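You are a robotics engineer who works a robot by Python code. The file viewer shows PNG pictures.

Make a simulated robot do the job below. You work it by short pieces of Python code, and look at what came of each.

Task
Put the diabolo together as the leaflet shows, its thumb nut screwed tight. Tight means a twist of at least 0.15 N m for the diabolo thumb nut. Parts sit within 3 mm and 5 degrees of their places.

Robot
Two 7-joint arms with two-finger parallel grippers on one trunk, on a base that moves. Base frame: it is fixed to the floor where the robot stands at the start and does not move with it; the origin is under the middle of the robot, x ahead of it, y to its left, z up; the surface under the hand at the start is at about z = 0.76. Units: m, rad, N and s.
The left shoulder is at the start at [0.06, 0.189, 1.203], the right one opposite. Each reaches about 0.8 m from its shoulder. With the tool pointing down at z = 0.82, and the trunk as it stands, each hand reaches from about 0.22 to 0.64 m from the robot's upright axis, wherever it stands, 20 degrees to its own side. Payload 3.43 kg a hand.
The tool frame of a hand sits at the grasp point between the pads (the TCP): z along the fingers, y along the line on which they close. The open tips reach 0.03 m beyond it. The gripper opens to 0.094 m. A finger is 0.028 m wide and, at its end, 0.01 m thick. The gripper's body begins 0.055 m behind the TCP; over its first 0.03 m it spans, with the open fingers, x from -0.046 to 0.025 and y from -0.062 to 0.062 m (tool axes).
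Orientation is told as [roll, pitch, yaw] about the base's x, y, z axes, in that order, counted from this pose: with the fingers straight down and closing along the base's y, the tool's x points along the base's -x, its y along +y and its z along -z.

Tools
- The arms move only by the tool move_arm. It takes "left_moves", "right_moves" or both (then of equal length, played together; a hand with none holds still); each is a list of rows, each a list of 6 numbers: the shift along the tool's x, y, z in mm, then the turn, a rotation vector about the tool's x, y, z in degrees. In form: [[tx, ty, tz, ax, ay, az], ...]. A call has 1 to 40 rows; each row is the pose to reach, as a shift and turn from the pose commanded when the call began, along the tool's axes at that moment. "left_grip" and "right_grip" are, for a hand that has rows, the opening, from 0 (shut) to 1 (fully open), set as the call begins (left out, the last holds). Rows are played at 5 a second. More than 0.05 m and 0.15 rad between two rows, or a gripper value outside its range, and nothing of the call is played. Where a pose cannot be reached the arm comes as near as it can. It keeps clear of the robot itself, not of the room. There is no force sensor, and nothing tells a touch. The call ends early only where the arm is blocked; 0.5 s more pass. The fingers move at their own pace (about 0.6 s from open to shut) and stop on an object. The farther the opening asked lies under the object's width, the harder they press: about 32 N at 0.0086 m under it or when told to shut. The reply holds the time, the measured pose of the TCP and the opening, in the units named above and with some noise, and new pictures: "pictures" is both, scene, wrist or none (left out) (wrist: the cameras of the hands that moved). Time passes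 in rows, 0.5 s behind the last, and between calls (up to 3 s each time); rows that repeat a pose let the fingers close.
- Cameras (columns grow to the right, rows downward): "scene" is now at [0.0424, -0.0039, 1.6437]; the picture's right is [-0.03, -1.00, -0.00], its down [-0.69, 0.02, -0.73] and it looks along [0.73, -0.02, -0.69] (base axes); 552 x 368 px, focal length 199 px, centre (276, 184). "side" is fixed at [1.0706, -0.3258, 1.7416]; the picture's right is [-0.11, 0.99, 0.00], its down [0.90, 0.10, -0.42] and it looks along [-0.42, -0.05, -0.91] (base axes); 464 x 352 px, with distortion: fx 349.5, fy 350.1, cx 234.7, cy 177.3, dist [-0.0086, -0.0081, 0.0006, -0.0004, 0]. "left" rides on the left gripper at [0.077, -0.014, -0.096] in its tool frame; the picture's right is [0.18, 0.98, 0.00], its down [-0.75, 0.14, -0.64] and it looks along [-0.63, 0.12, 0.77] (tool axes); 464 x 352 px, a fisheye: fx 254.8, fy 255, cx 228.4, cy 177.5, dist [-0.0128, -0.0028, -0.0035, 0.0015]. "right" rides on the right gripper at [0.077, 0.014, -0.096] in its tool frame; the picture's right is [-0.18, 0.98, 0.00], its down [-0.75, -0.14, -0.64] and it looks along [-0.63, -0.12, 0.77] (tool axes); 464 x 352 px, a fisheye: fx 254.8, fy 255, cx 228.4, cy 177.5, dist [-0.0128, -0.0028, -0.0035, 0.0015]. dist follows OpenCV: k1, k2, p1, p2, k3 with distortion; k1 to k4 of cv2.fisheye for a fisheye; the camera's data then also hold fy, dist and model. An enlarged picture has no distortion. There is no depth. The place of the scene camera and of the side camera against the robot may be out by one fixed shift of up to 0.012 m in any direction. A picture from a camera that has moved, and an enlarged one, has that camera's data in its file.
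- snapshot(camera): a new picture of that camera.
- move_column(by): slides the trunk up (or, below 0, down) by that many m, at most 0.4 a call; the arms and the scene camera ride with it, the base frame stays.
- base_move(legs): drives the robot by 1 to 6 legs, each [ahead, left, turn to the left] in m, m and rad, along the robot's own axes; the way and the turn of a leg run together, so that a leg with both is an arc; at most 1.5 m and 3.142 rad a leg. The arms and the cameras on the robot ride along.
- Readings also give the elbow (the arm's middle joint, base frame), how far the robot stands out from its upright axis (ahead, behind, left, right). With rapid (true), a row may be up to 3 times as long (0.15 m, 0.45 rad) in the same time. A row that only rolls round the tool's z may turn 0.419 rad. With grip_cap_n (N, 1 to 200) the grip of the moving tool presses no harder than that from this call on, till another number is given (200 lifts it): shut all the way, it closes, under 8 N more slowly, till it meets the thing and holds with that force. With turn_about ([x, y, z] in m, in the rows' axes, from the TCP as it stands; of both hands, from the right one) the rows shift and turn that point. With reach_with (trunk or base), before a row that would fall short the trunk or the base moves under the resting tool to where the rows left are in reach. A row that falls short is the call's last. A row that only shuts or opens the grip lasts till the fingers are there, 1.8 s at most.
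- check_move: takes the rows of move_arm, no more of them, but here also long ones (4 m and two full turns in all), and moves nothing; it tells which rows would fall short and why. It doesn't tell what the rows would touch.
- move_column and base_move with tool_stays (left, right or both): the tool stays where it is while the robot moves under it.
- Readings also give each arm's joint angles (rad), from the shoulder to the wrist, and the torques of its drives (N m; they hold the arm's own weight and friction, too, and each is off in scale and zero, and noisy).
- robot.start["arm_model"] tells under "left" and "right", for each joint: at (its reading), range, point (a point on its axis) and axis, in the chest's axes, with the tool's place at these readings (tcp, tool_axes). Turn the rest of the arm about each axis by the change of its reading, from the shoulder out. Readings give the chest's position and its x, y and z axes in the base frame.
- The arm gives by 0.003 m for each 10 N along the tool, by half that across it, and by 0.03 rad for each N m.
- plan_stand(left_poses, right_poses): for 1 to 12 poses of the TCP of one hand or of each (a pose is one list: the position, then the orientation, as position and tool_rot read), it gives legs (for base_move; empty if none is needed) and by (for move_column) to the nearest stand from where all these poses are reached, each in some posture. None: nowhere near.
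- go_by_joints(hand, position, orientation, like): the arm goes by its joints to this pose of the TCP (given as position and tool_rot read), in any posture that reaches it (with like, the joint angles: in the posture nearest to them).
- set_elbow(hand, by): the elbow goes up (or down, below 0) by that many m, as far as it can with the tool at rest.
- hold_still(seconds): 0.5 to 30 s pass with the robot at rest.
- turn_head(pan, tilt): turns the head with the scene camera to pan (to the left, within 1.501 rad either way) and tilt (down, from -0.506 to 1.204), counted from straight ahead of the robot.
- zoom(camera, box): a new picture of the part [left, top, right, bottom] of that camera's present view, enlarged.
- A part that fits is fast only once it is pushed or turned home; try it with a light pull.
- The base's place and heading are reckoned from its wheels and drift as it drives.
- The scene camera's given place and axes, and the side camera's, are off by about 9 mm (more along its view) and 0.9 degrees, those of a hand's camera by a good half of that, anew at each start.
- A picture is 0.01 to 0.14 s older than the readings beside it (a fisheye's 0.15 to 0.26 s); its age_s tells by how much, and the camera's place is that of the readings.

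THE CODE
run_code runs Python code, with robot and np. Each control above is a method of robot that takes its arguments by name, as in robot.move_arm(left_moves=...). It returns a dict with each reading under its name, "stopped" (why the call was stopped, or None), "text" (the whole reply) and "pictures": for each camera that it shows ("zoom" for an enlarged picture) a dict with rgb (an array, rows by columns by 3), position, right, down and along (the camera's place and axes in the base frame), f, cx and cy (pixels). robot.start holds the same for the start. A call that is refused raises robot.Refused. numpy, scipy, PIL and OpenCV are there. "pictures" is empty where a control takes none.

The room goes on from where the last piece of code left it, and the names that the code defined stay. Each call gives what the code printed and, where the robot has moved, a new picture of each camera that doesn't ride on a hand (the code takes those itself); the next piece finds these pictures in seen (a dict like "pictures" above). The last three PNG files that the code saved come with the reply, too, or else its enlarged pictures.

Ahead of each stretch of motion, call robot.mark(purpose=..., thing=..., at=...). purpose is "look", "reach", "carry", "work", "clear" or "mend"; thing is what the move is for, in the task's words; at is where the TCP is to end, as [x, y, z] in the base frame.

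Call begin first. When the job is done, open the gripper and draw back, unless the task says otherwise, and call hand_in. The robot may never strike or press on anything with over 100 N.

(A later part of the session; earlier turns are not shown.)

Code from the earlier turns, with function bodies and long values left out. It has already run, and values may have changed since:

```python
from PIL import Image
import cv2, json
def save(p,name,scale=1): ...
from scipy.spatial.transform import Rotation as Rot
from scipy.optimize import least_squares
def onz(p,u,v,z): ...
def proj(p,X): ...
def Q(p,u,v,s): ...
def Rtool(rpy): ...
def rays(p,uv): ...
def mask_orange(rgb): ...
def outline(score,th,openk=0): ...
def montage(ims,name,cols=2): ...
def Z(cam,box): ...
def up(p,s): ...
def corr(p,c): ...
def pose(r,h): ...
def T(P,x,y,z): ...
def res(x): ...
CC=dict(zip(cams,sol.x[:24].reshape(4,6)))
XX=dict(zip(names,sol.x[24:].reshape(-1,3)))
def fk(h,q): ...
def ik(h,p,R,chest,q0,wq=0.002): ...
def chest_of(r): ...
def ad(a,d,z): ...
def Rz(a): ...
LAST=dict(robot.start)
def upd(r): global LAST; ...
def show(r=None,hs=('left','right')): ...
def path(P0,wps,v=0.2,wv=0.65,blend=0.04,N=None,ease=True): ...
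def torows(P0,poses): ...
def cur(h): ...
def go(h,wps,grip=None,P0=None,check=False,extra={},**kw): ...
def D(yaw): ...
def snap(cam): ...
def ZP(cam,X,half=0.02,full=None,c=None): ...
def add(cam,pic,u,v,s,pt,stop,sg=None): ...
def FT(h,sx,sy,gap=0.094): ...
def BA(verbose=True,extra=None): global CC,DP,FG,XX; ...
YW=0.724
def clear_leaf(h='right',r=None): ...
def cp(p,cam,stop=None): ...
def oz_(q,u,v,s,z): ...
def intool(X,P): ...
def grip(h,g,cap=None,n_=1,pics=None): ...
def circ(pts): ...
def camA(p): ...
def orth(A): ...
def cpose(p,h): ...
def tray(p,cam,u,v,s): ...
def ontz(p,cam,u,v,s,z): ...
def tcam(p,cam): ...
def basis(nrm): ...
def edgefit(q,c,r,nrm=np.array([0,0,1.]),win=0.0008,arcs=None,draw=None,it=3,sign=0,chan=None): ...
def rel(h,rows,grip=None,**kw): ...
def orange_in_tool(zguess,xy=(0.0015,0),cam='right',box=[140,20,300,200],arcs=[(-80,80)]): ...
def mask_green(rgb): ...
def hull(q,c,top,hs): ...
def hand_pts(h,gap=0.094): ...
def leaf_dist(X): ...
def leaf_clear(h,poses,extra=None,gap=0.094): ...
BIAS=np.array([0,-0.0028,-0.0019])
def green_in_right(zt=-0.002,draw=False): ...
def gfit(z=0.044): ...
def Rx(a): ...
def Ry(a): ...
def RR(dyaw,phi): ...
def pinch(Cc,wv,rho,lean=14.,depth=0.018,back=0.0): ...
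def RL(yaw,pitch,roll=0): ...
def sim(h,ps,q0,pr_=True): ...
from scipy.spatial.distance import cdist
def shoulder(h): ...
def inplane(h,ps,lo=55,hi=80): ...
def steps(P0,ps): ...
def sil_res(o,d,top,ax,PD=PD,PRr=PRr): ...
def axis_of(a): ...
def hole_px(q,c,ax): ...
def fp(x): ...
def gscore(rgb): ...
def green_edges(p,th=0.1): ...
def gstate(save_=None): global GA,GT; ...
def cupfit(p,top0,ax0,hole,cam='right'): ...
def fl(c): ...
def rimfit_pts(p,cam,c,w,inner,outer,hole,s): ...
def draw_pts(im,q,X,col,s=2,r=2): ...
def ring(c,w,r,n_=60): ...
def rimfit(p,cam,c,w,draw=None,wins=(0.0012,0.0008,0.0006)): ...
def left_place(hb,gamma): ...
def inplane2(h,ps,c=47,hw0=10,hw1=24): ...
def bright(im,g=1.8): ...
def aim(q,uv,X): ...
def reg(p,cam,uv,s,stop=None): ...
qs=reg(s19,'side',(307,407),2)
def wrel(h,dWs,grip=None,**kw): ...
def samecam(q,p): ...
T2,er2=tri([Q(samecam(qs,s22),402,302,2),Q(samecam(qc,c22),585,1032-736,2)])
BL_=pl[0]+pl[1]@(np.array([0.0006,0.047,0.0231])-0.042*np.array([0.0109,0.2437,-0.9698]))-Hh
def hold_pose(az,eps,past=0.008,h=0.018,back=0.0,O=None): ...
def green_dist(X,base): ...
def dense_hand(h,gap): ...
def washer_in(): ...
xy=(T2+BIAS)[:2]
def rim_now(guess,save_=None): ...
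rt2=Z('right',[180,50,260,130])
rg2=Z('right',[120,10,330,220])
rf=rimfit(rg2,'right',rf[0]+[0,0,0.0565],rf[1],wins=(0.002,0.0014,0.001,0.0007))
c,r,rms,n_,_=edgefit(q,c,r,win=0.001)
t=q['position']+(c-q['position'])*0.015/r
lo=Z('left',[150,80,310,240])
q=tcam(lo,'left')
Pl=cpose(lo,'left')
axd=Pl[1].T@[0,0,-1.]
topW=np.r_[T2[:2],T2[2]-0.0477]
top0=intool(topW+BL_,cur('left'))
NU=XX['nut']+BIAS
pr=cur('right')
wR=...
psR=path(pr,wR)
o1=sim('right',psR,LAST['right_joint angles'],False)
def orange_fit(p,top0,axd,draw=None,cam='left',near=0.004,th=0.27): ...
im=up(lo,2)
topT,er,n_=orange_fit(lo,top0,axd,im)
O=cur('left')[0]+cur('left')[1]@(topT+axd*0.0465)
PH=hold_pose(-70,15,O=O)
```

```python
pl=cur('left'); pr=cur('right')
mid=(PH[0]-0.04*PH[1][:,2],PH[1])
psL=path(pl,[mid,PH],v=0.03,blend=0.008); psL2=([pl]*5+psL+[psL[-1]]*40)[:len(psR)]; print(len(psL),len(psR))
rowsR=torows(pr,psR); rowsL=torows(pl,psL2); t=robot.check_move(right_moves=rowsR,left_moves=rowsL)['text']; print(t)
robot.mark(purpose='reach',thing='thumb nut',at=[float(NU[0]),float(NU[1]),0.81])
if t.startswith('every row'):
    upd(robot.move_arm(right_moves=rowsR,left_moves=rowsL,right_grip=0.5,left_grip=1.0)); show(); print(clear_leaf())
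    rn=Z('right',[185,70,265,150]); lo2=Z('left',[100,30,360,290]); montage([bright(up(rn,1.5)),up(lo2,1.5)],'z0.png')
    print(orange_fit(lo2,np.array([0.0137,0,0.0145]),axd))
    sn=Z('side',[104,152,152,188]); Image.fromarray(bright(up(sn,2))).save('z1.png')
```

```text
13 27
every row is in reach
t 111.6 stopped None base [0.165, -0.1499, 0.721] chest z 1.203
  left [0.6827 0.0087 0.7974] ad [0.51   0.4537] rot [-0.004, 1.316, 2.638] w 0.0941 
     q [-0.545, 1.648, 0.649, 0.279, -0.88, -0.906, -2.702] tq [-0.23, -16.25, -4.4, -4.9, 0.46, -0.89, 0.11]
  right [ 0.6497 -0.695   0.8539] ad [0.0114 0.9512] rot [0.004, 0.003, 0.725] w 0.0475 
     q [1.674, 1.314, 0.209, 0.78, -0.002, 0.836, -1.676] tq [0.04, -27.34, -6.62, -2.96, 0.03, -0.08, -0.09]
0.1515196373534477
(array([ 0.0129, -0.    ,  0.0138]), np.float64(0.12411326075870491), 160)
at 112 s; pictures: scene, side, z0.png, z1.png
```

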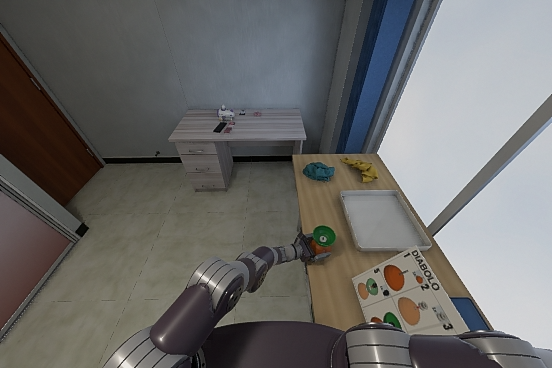

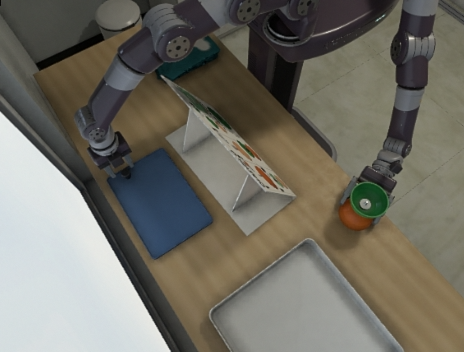

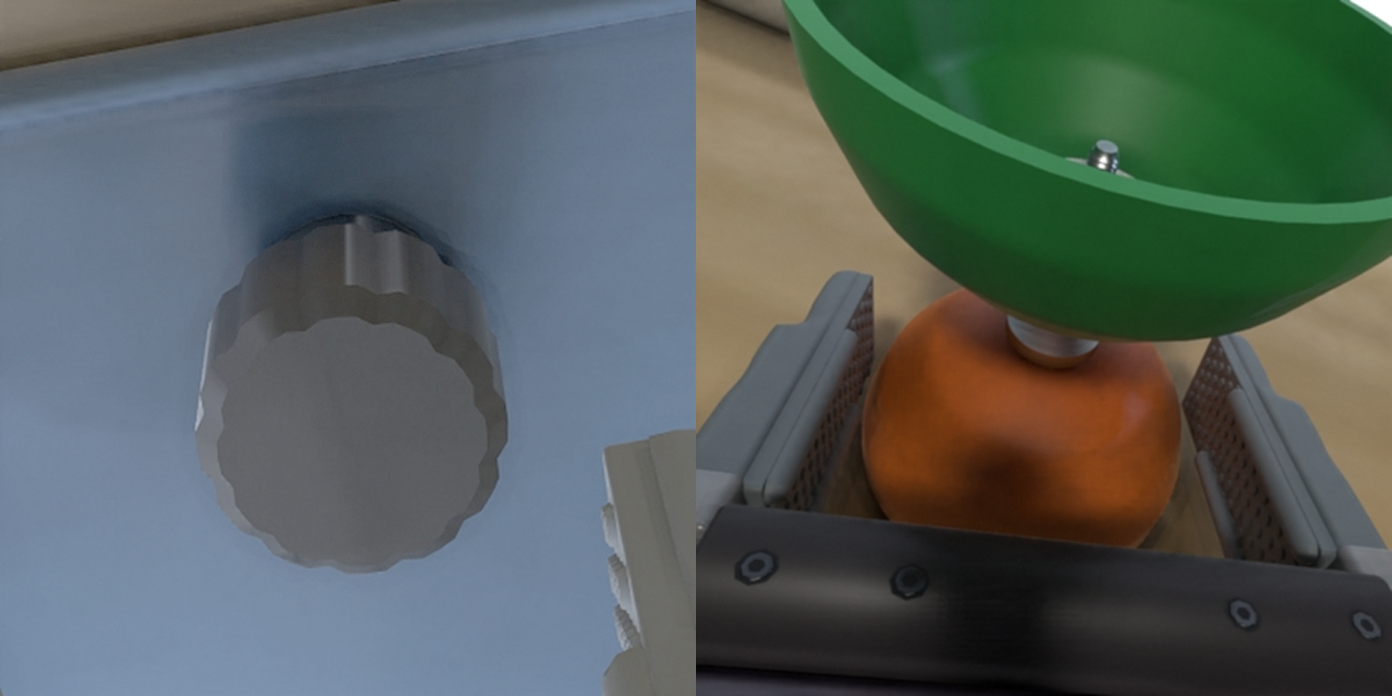

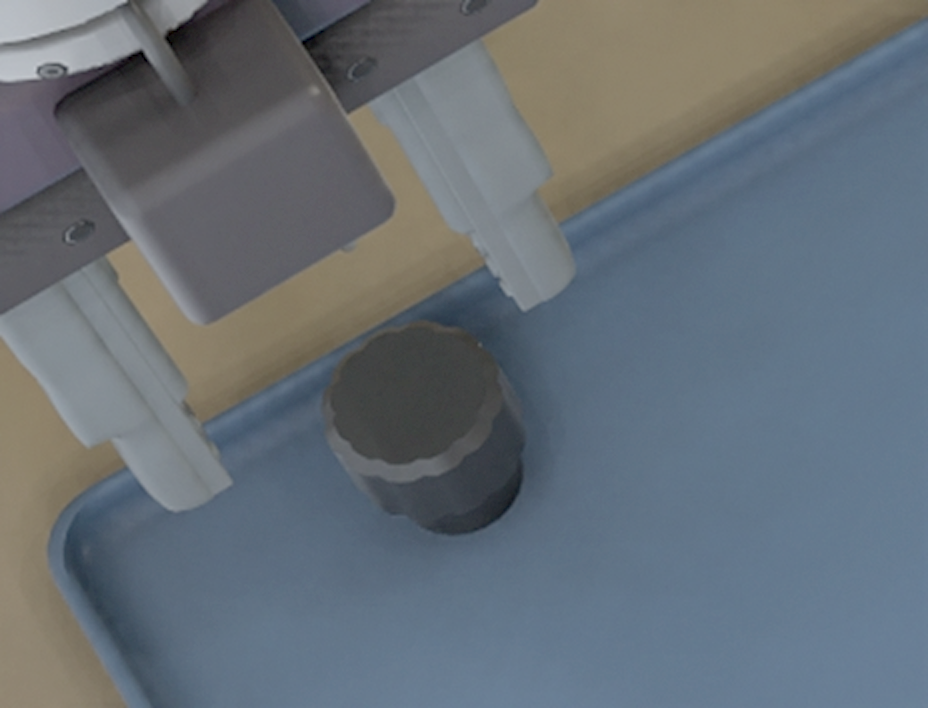

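```python
Pr=cpose(rn,'right'); axv=Pr[1].T@[0,0,-1.]; nt=intool(XX['nut'],Pr); print(nt,axv)
q=tcam(rn,'right'); im=bright(up(rn,2)); fN=edgefit(q,onz(q,352/1.5,443/1.5,nt[2]),0.0117,nrm=axv,win=0.0009,draw=im); print('top face',fN[:4])
qs_=corr(sn,CC['side']); ims=bright(up(sn,2)); fS=edgefit(qs_,onz(qs_,415/2,395/2,XX['nut'][2]),0.0117,win=0.0009,draw=ims); print('side',fS[:4])
NR=fS[1]; ntop=q['position']+(fN[0]-q['position'])*NR/fN[1]; print('by size',ntop)
for dz in (0.002,0.018,0.020,0.022): draw_pts(ims,qs_,ring(fS[0]-[0,0,dz],np.array([0,0,1.]),0.014),(255,255,0),r=1)
draw_pts(ims,qs_,ring(fS[0]-[0,0,0.030],np.array([0,0,1.]),0.010),(255,0,255),r=1)
Image.fromarray(im).save('z0.png'); Image.fromarray(cv2.resize(ims[280:580,270:590],None,fx=3,fy=3)).save('z1.png')
```

```text
[0.0017 0.0038 0.0583] [-0.0023 -0.0021  1.    ]
top face (array([0.0031, 0.0039, 0.0583]), np.float64(0.011824858800831537), 5.406007409103682e-05, 82)
side (array([ 0.6459, -0.6905,  0.7958]), np.float64(0.011915608709636868), 7.360997152118019e-05, 93)
by size [0.0025 0.0038 0.0595]
at 112 s; pictures: z0.png, z1.png
```

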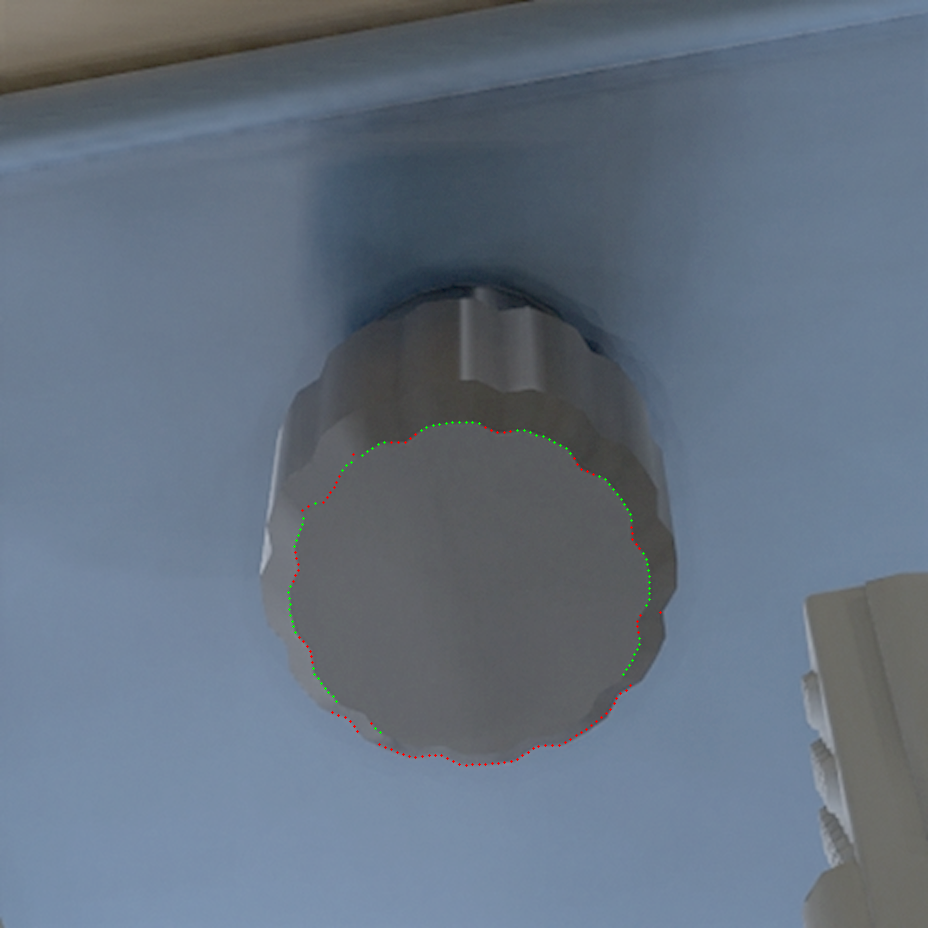

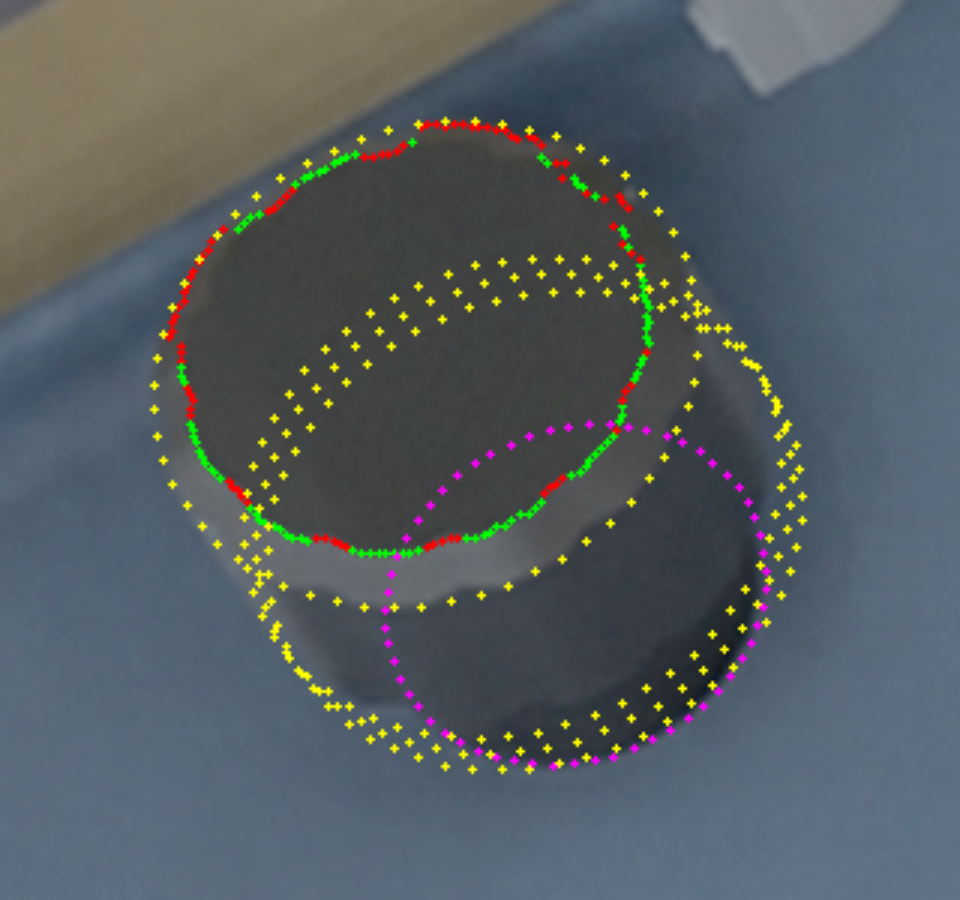

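```python
rowsR=[[1.5,2.3,8,0.1,-0.1,0],[2.4,3.6,21,0.1,-0.1,0],[2.4,3.6,34,0.1,-0.1,0],[2.4,3.6,43,0.1,-0.1,0],[2.4,3.6,46.5,0.1,-0.1,0]]
upd(robot.move_arm(right_moves=rowsR,left_moves=[[0]*6]*5,left_grip=0.0)); show()
def nut_in(z=0.013,xy=(0,0),save_=None):
    p=Z('right',[180,105,270,195]); q=tcam(p,'right'); im=bright(up(p,2)); c=np.r_[xy,z]
    f=edgefit(q,c,0.0118,win=0.0012,arcs=[(-80,80),(125,235)]); f=edgefit(q,f[0],f[1],win=0.0007,arcs=[(-80,80),(125,235)],draw=im)
    t=q['position']+(f[0]-q['position'])*NR/f[1]; print('  nut top',np.round(t*1000,2),'r',round(f[1]*1000,2),'at z',z,np.round(f[0][:2]*1000,2),f[3])
    if save_: Image.fromarray(im).save(save_)
    return t,p
nut_in(save_='z0.png'); lo2=Z('left',[100,30,360,290]); save(lo2,'z1.png',1.5); print(orange_fit(lo2,np.array([0.013,0,0.014]),axd))
```

```text
t 113.1 stopped None base [0.165, -0.1499, 0.723] chest z 1.203
  left [0.6839 0.0079 0.798 ] ad [0.5104 0.4551] rot [0.018, 1.319, 2.66] w 0.0891 
     q [-0.545, 1.653, 0.644, 0.278, -0.881, -0.908, -2.693] tq [-1.18, -14.19, -3.41, -4.29, -0.15, -0.51, -0.02]
  right [ 0.6458 -0.6927  0.8074] ad [0.01   0.9468] rot [0.004, 0.003, 0.725] w 0.0475 
     q [1.679, 1.466, 0.18, 0.681, -0.002, 0.817, -1.679] tq [0.42, -27.15, -6.89, -3.24, 0.08, -0.08, -0.14]
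  nut top [ 1.66  0.49 13.6 ] r 11.85 at z 0.013 [2.08 0.59] 68
(array([ 0.0119, -0.0009,  0.0135]), np.float64(0.16398558535627578), 139)
at 113 s; pictures: scene, side, z0.png, z1.png
```

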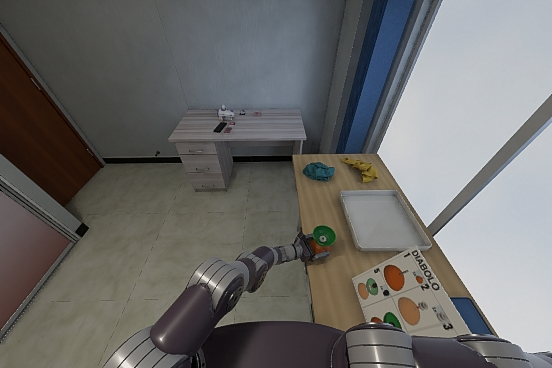

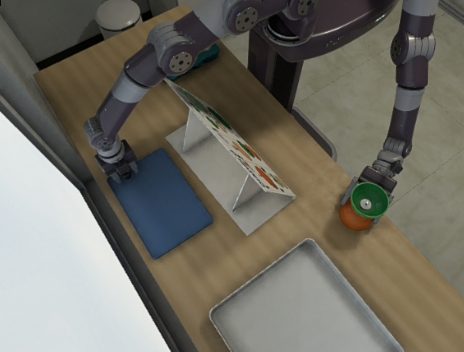

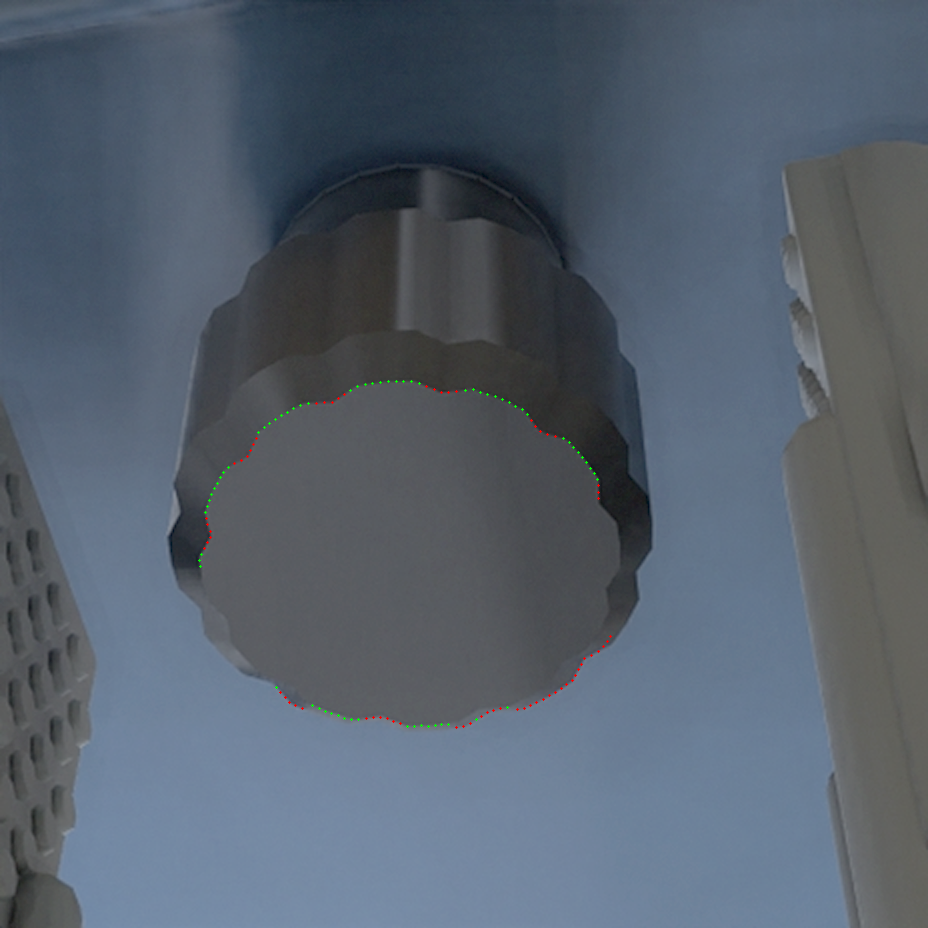

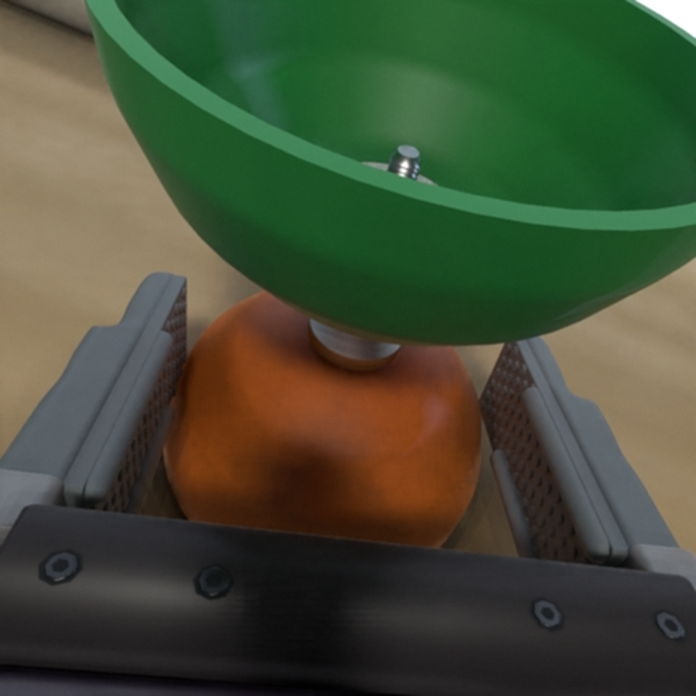

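```python
rel('right',[[1.2,0.3,0,0,0,0]]); grip('right',0.0,cap=20); show()
nt,pn=nut_in(0.0135,save_='z0.png')
q=tcam(pn,'right'); im=bright(up(pn,2))
for dz in (0.028,0.030): print(dz,edgefit(q,nt+[0,0,dz],0.010,win=0.0007,arcs=[(-30,55)],draw=im)[:4])
Image.fromarray(im).save('z0.png')
```

```text
t 115.0 stopped None base [0.165, -0.1499, 0.721] chest z 1.203
  left [0.684  0.0077 0.798 ] ad [0.5103 0.4553] rot [0.023, 1.317, 2.666] w 0.0891 
     q [-0.545, 1.653, 0.642, 0.278, -0.881, -0.909, -2.691] tq [-1.05, -14.44, -3.25, -4.02, -0.12, -0.48, -0.07]
  right [ 0.6449 -0.6933  0.8091] ad [0.009  0.9467] rot [-0.001, -0.003, 0.724] w 0.0266 
     q [1.682, 1.457, 0.185, 0.686, 0.007, 0.81, -1.689] tq [0.25, -26.85, -6.85, -3.07, 0.03, -0.02, -0.07]
  nut top [-0.03  0.21 13.21] r 11.95 at z 0.0135 [-0.23  0.16] 63
0.028 (array([0.0009, 0.0003, 0.0412]), np.float64(0.00985532470762645), 3.0078756662906132e-05, 38)
0.03 (array([-0.0002,  0.    ,  0.0432]), np.float64(0.010011950860828326), 3.1269789845259335e-05, 38)
at 115 s; pictures: scene, side, z0.png
```

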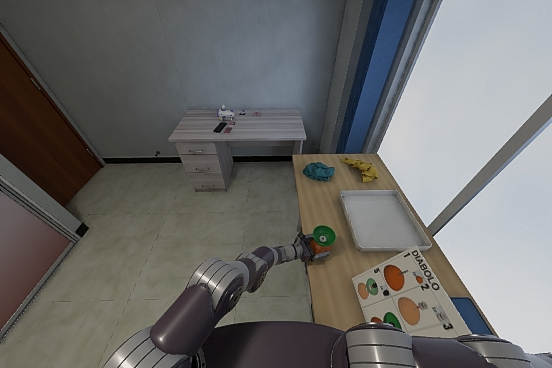

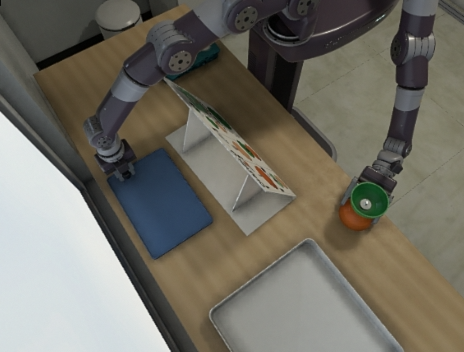

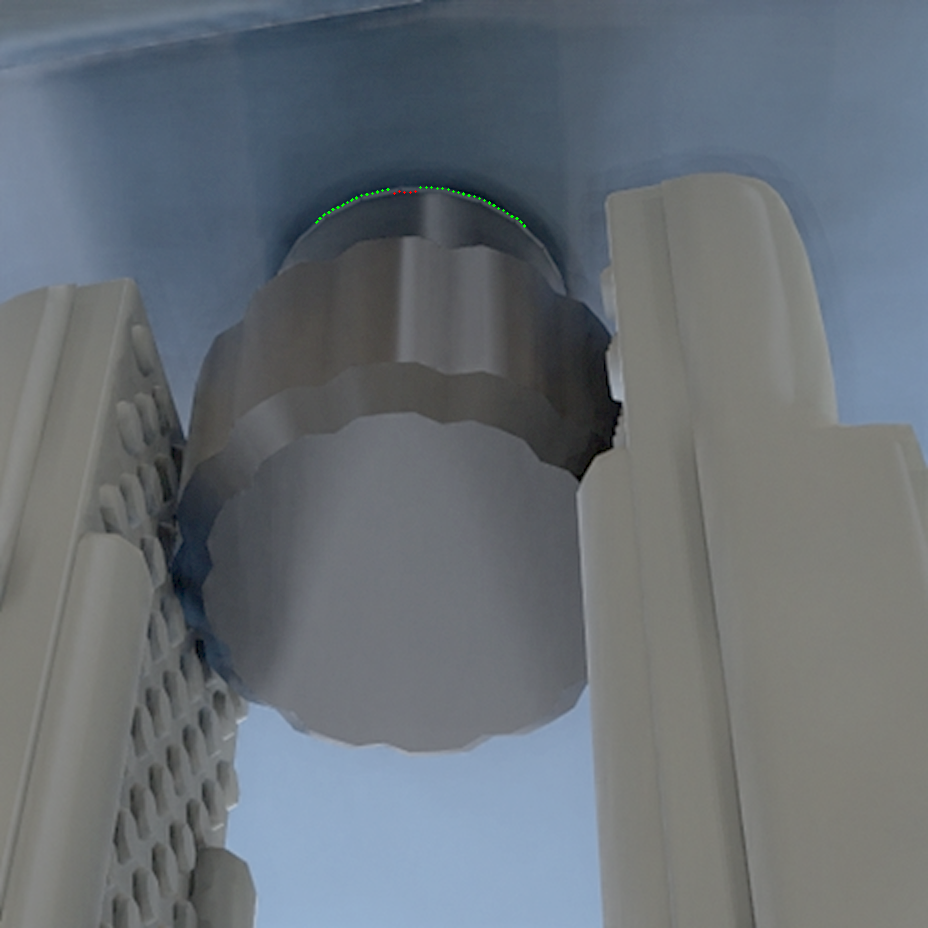

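```python
s25=Z('side',[353,192,385,216]); q=samecam(qs,s25); ft=edgefit(q,T2,0.002,win=0.0012); print('tip now (side, same height)',ft[0]-T2)
xy=(ft[0]+BIAS)[:2]; pr=cur('right'); Y2=YW+2.75
wR=[(np.r_[pr[0][:2],0.95],D(YW)),(ad(0.07,0.85,1.12),D(YW+0.45)),(ad(0.37,0.63,1.12),D(YW+1.65)),(np.r_[xy,1.01],D(YW+2.6)),(np.r_[xy,T2[2]+BIAS[2]+0.0432+0.027],D(Y2))]
psR=path(pr,wR,v=0.21,wv=0.68); nutp=np.array([[0,0,0.043]]); print(len(psR),steps(pr,psR),leaf_clear('right',psR,nutp,gap=0.028)); ch=chest_of(LAST); o1=sim('right',psR,LAST['right_joint angles'],False); print(np.round(o1[:,5:7].T,2))
pl=cur('left'); HL=pl[0]+dense_hand('left',0.089)@pl[1].T-BL_
print('to left hand',np.round([cdist(HL,p-BIAS+dense_hand('right',0.028)@R.T).min() for p,R in psR[-8:]],3))
t=robot.check_move(right_moves=torows(pr,psR))['text']; print(t)
if t.startswith('every row') and steps(pr,psR)[1]<0.15 and leaf_clear('right',psR,nutp,gap=0.028).min()>0.04:
    robot.mark(purpose='carry',thing='thumb nut',at=[float(xy[0]),float(xy[1]),0.898])
    upd(robot.move_arm(right_moves=torows(pr,psR))); show()
    nt,pn=nut_in(0.0135); rt=Z('right',[190,60,250,120]); rg=Z('right',[120,10,330,220]); c24=Z('scene',[309,222,339,244]); s24=Z('side',[350,180,398,216])
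    montage([bright(up(rt,1.5)),up(rg,1.5),bright(up(c24,1.25)),up(s24,1.5)],'z0.png')
```

```text
tip now (side, same height) [0.0008 0.0002 0.    ]
29 (np.float64(0.0405500368561777), 0.13130488124857345) [0.171 0.156 0.144 0.141 0.131 0.114 0.109 0.118 0.107 0.098 0.083 0.071
 0.063 0.052 0.051 0.059 0.072 0.088 0.1   0.109 0.12  0.135 0.154 0.171
 0.191 0.203 0.191 0.175 0.17 ]
[[ 0.82  0.82  0.84  0.88  0.89  0.88  0.89  0.91  0.94  0.94  0.91  0.88
   0.85  0.84  0.83  0.83  0.83  0.84  0.83  0.8   0.77  0.75  0.73  0.72
   0.72  0.7   0.64  0.58  0.57]
 [-1.68 -1.68 -1.68 -1.68 -1.72 -1.79 -1.85 -1.92 -1.98 -2.04 -2.09 -2.13
  -2.16 -2.18 -2.2  -2.21 -2.23 -2.24 -2.28 -2.33 -2.38 -2.44 -2.5  -2.57
  -2.64 -2.71 -2.79 -2.84 -2.86]]
to left hand [0.187 0.156 0.127 0.1   0.076 0.055 0.049 0.047]
every row is in reach
t 121.2 stopped None base [0.165, -0.1499, 0.723] chest z 1.2043
  left [0.6843 0.0076 0.7982] ad [0.5105 0.4556] rot [0.023, 1.319, 2.664] w 0.0888 
     q [-0.548, 1.651, 0.62, 0.316, -0.869, -0.916, -2.71] tq [0.49, -13.63, -3.13, -3.92, 0.04, -0.11, -0.01]
  right [0.6983 0.0026 0.9267] ad [0.5174 0.4687] rot [0.001, -0.002, -2.81] w 0.0266 
     q [0.106, 0.744, 0.482, 1.351, 0.0, 0.565, -2.857] tq [0.31, -22.96, -6.0, -2.21, 0.04, -0.14, -0.09]
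  nut top [ 0.76  0.47 11.87] r 12.08 at z 0.0135 [-0.41  0.19] 60
at 121 s; pictures: scene, side, z0.png
```

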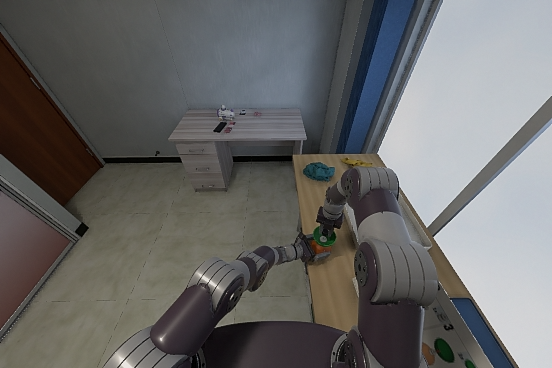

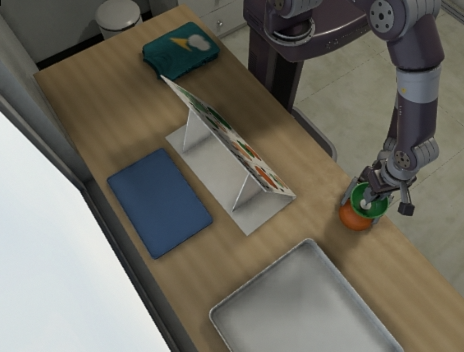

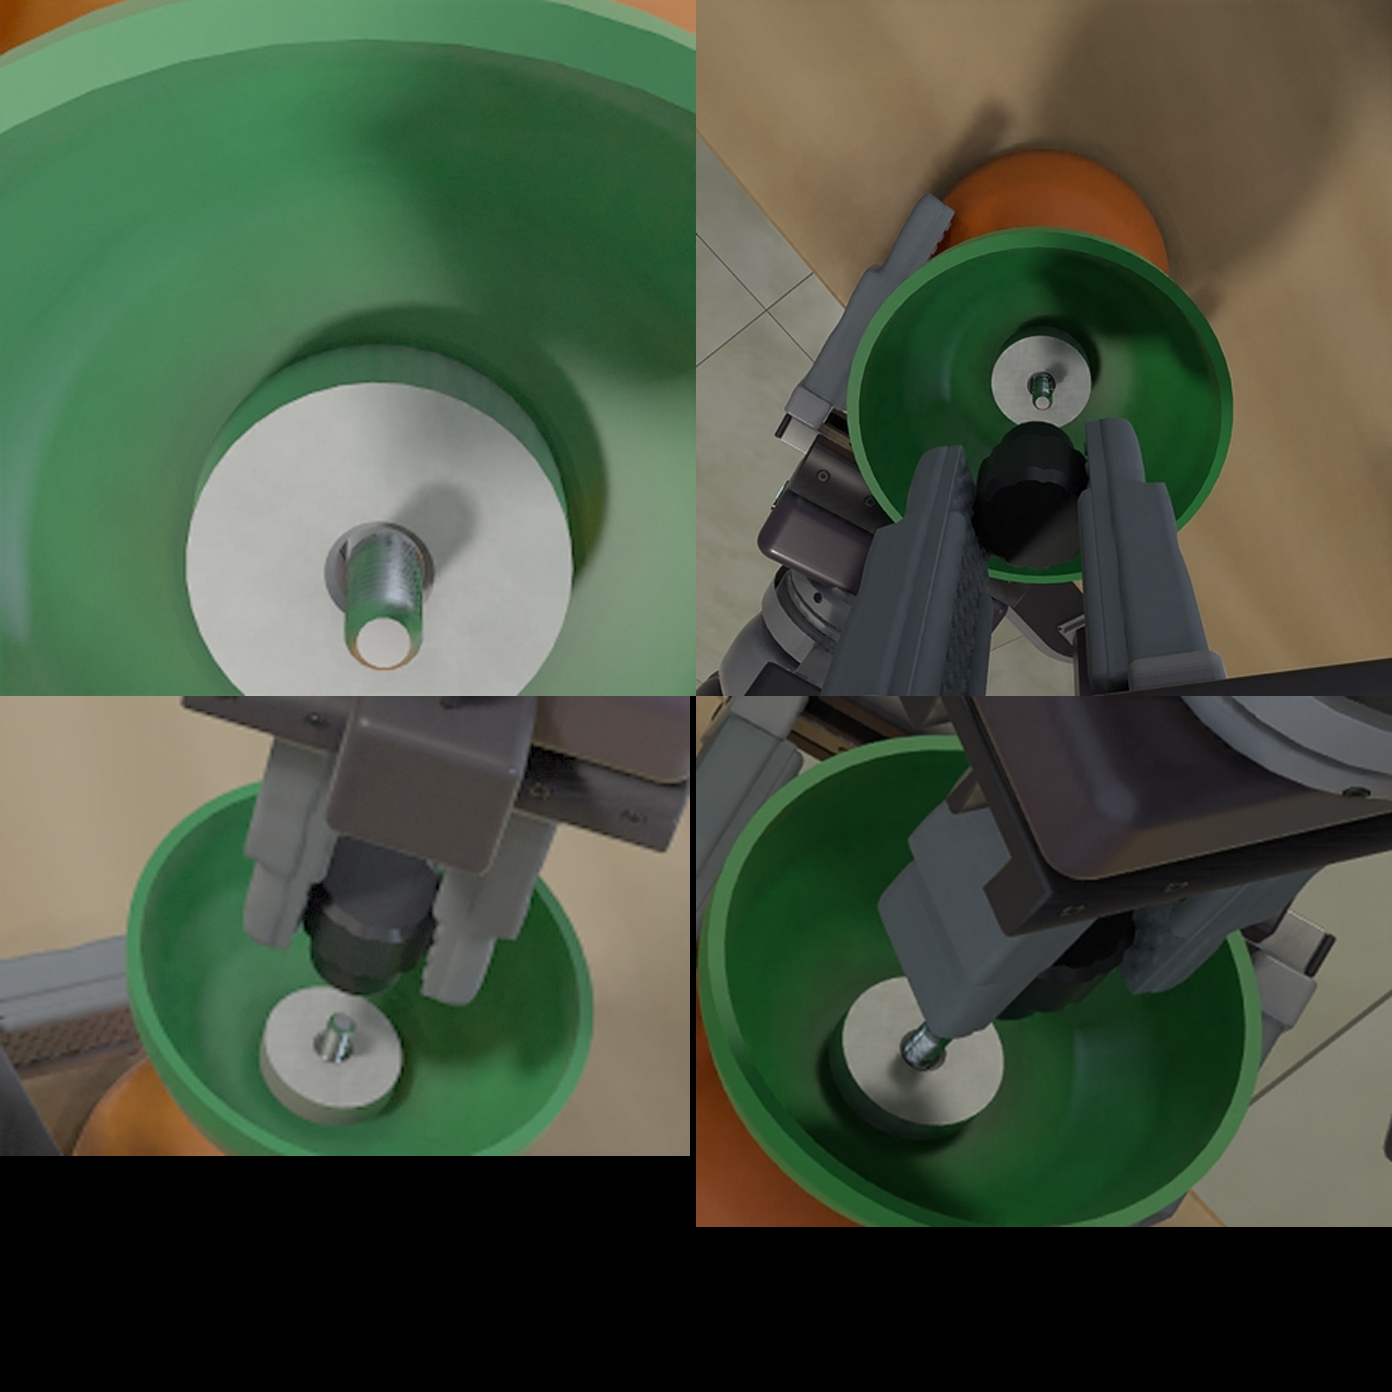

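```python
Pr=cpose(rt,'right'); print('by heights',intool(T2,Pr)); axv=Pr[1].T@[0,0,1.]
q=tcam(rt,'right'); f=edgefit(q,onz(q,383/1.5,642/1.5,0.071),0.002,win=0.0005); print('tip flat',f[:4], 'by size',q['position']+(f[0]-q['position'])*0.001975/f[1])
fw=edgefit(q,onz(q,380/1.5,570/1.5,0.082),0.015,win=0.001); wtop=q['position']+(fw[0]-q['position'])*0.015/fw[1]; print('washer',wtop,fw[2:4])
rf=rimfit(rg,'right',wtop+[0,0,-0.0327],axv,wins=(0.002,0.0014,0.001,0.0007)); print('rim',rf,axv)
for z in (0.070,0.071,0.072): print(z,onz(q,*proj(q,f[0])[0],z))
q=tcam(pn,'right'); im=bright(up(pn,2),2.2); print('nut lower edge',edgefit(q,np.array([-0.0002,0,0.0432]),0.010,win=0.0007,arcs=[(-30,55)],draw=im)[:4]); Image.fromarray(im).save('z0.png')
```

```text
by heights [0.0005 0.0001 0.069 ]
tip flat (array([0.0008, 0.0015, 0.071 ]), np.float64(0.0019527956074683502), 1.747865256741547e-05, 180) by size [-0.0001  0.0013  0.073 ]
washer [0.     0.0008 0.0848] (2.4374658181620558e-05, 129)
rim (array([-0.0004,  0.0011,  0.0517]), array([ 0.0026,  0.0065, -1.    ]), np.float64(0.04207358072720602), 269) [-0.0017  0.     -1.    ]
0.07 [0.0013 0.0016 0.07  ]
0.071 [0.0008 0.0015 0.071 ]
0.072 [0.0003 0.0014 0.072 ]
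nut lower edge (array([0.0002, 0.0002, 0.0432]), np.float64(0.009571764696770233), 3.696839286452846e-05, 38)
at 121 s; pictures: z0.png
```

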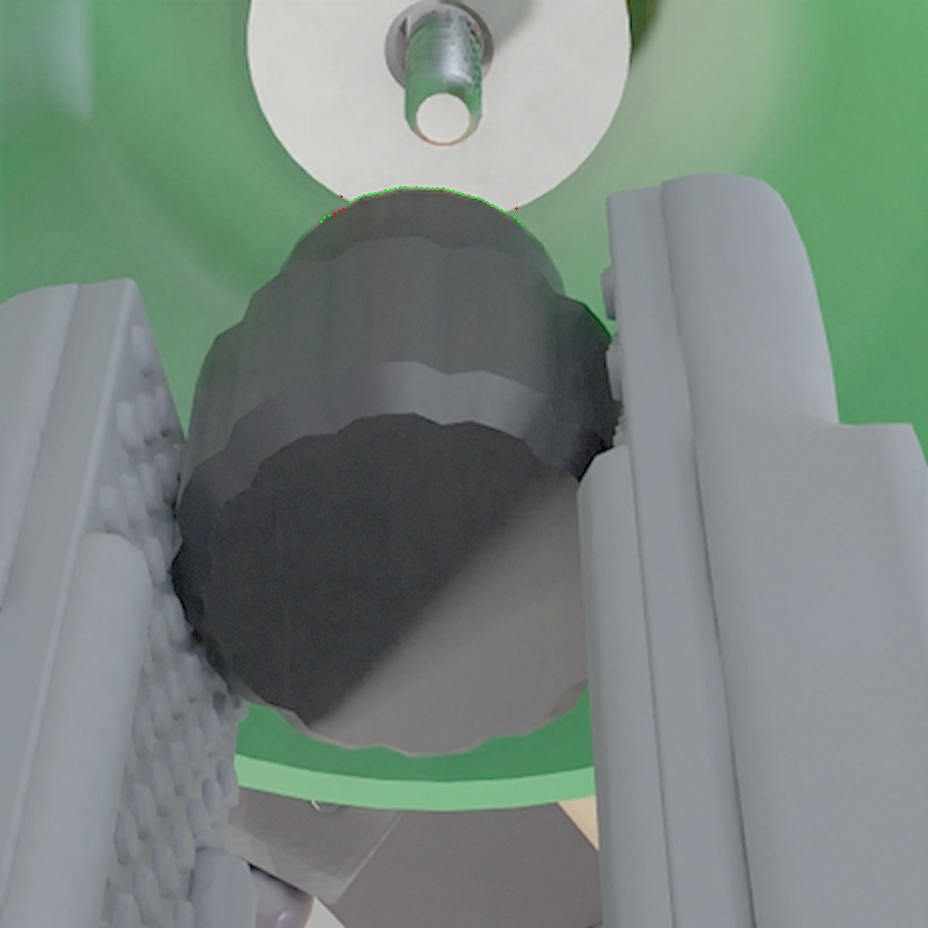

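```python
show()
print(LAST.keys())
```

```text
t 121.2 stopped None base [0.165, -0.1499, 0.723] chest z 1.2043
  left [0.6843 0.0076 0.7982] ad [0.5105 0.4556] rot [0.023, 1.319, 2.664] w 0.0888 
     q [-0.548, 1.651, 0.62, 0.316, -0.869, -0.916, -2.71] tq [0.49, -13.63, -3.13, -3.92, 0.04, -0.11, -0.01]
  right [0.6983 0.0026 0.9267] ad [0.5174 0.4687] rot [0.001, -0.002, -2.81] w 0.0266 
     q [0.106, 0.744, 0.482, 1.351, 0.0, 0.565, -2.857] tq [0.31, -22.96, -6.0, -2.21, 0.04, -0.14, -0.09]
dict_keys(['stopped', 'text', 'time', 'left_position', 'left_tool_rot', 'left_gripper_width', 'left_joint angles', 'left_joint torques', 'left_elbow', 'right_position', 'right_tool_rot', 'right_gripper_width', 'right_joint angles', 'right_joint torques', 'right_elbow', "right joints allow a turn about the tool's z of", 'trunk travel left (down, up)', 'robot x, y, heading', 'stands out', 'chest position', 'chest axes', 'head pan, tilt', 'pictures'])
at 121 s; pictures: none, as the robot has not moved
```

```python
rf=rim_now([-0.0004,0.0011,0.0517],'a.png'); print(rf)
t,p=nut_in(save_='b.png')
pr=snap('right'); pl=snap('left'); ps=Z('side',[330,170,410,240])
montage([up(pr,2),up(pl,2),up(ps,2)],'c.png')
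print(LAST["right joints allow a turn about the tool's z of"])
print(LAST['text'])
```

```text
(array([-0.0004,  0.0011,  0.0516]), array([ 0.0005,  0.0059, -1.    ]), np.float64(0.04278205599311802), 267)
  nut top [ 0.74  0.46 11.9 ] r 12.03 at z 0.013 [-0.05  0.27] 61
[5.76, 0.0]
time: 121.2
left_position: [0.6843, 0.0076, 0.7982]
left_tool_rot: [0.023, 1.319, 2.664]
left_gripper_width: 0.0888
left_joint angles: [-0.548, 1.651, 0.62, 0.316, -0.869, -0.916, -2.71]
left_joint torques: [0.49, -13.63, -3.13, -3.92, 0.04, -0.11, -0.01]
left_elbow: [0.3392, 0.0754, 1.0624]
right_position: [0.6983, 0.0026, 0.9267]
right_tool_rot: [0.001, -0.002, -2.81]
right_gripper_width: 0.0266
right_joint angles: [0.106, 0.744, 0.482, 1.351, 0.0, 0.565, -2.857]
right_joint torques: [0.31, -22.96, -6.0, -2.21, 0.04, -0.14, -0.09]
right_elbow: [0.5552, -0.0968, 1.3393]
right joints allow a turn about the tool's z of: [5.76, 0.0]
trunk travel left (down, up): [-0.776, 0.214]
robot x, y, heading: [0.165, -0.1499, 0.723]
stands out: [0.595, 0.23, 0.278, 0.304]
chest position: [0.1684, -0.153, 1.2043]
chest axes: [[0.7495, 0.662, -0.0017], [-0.662, 0.7495, 0.0007], [0.0018, 0.0006, 1.0]]
head pan, tilt: [-0.026, 0.757]
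at 121 s; pictures: a.png, b.png, c.png
```

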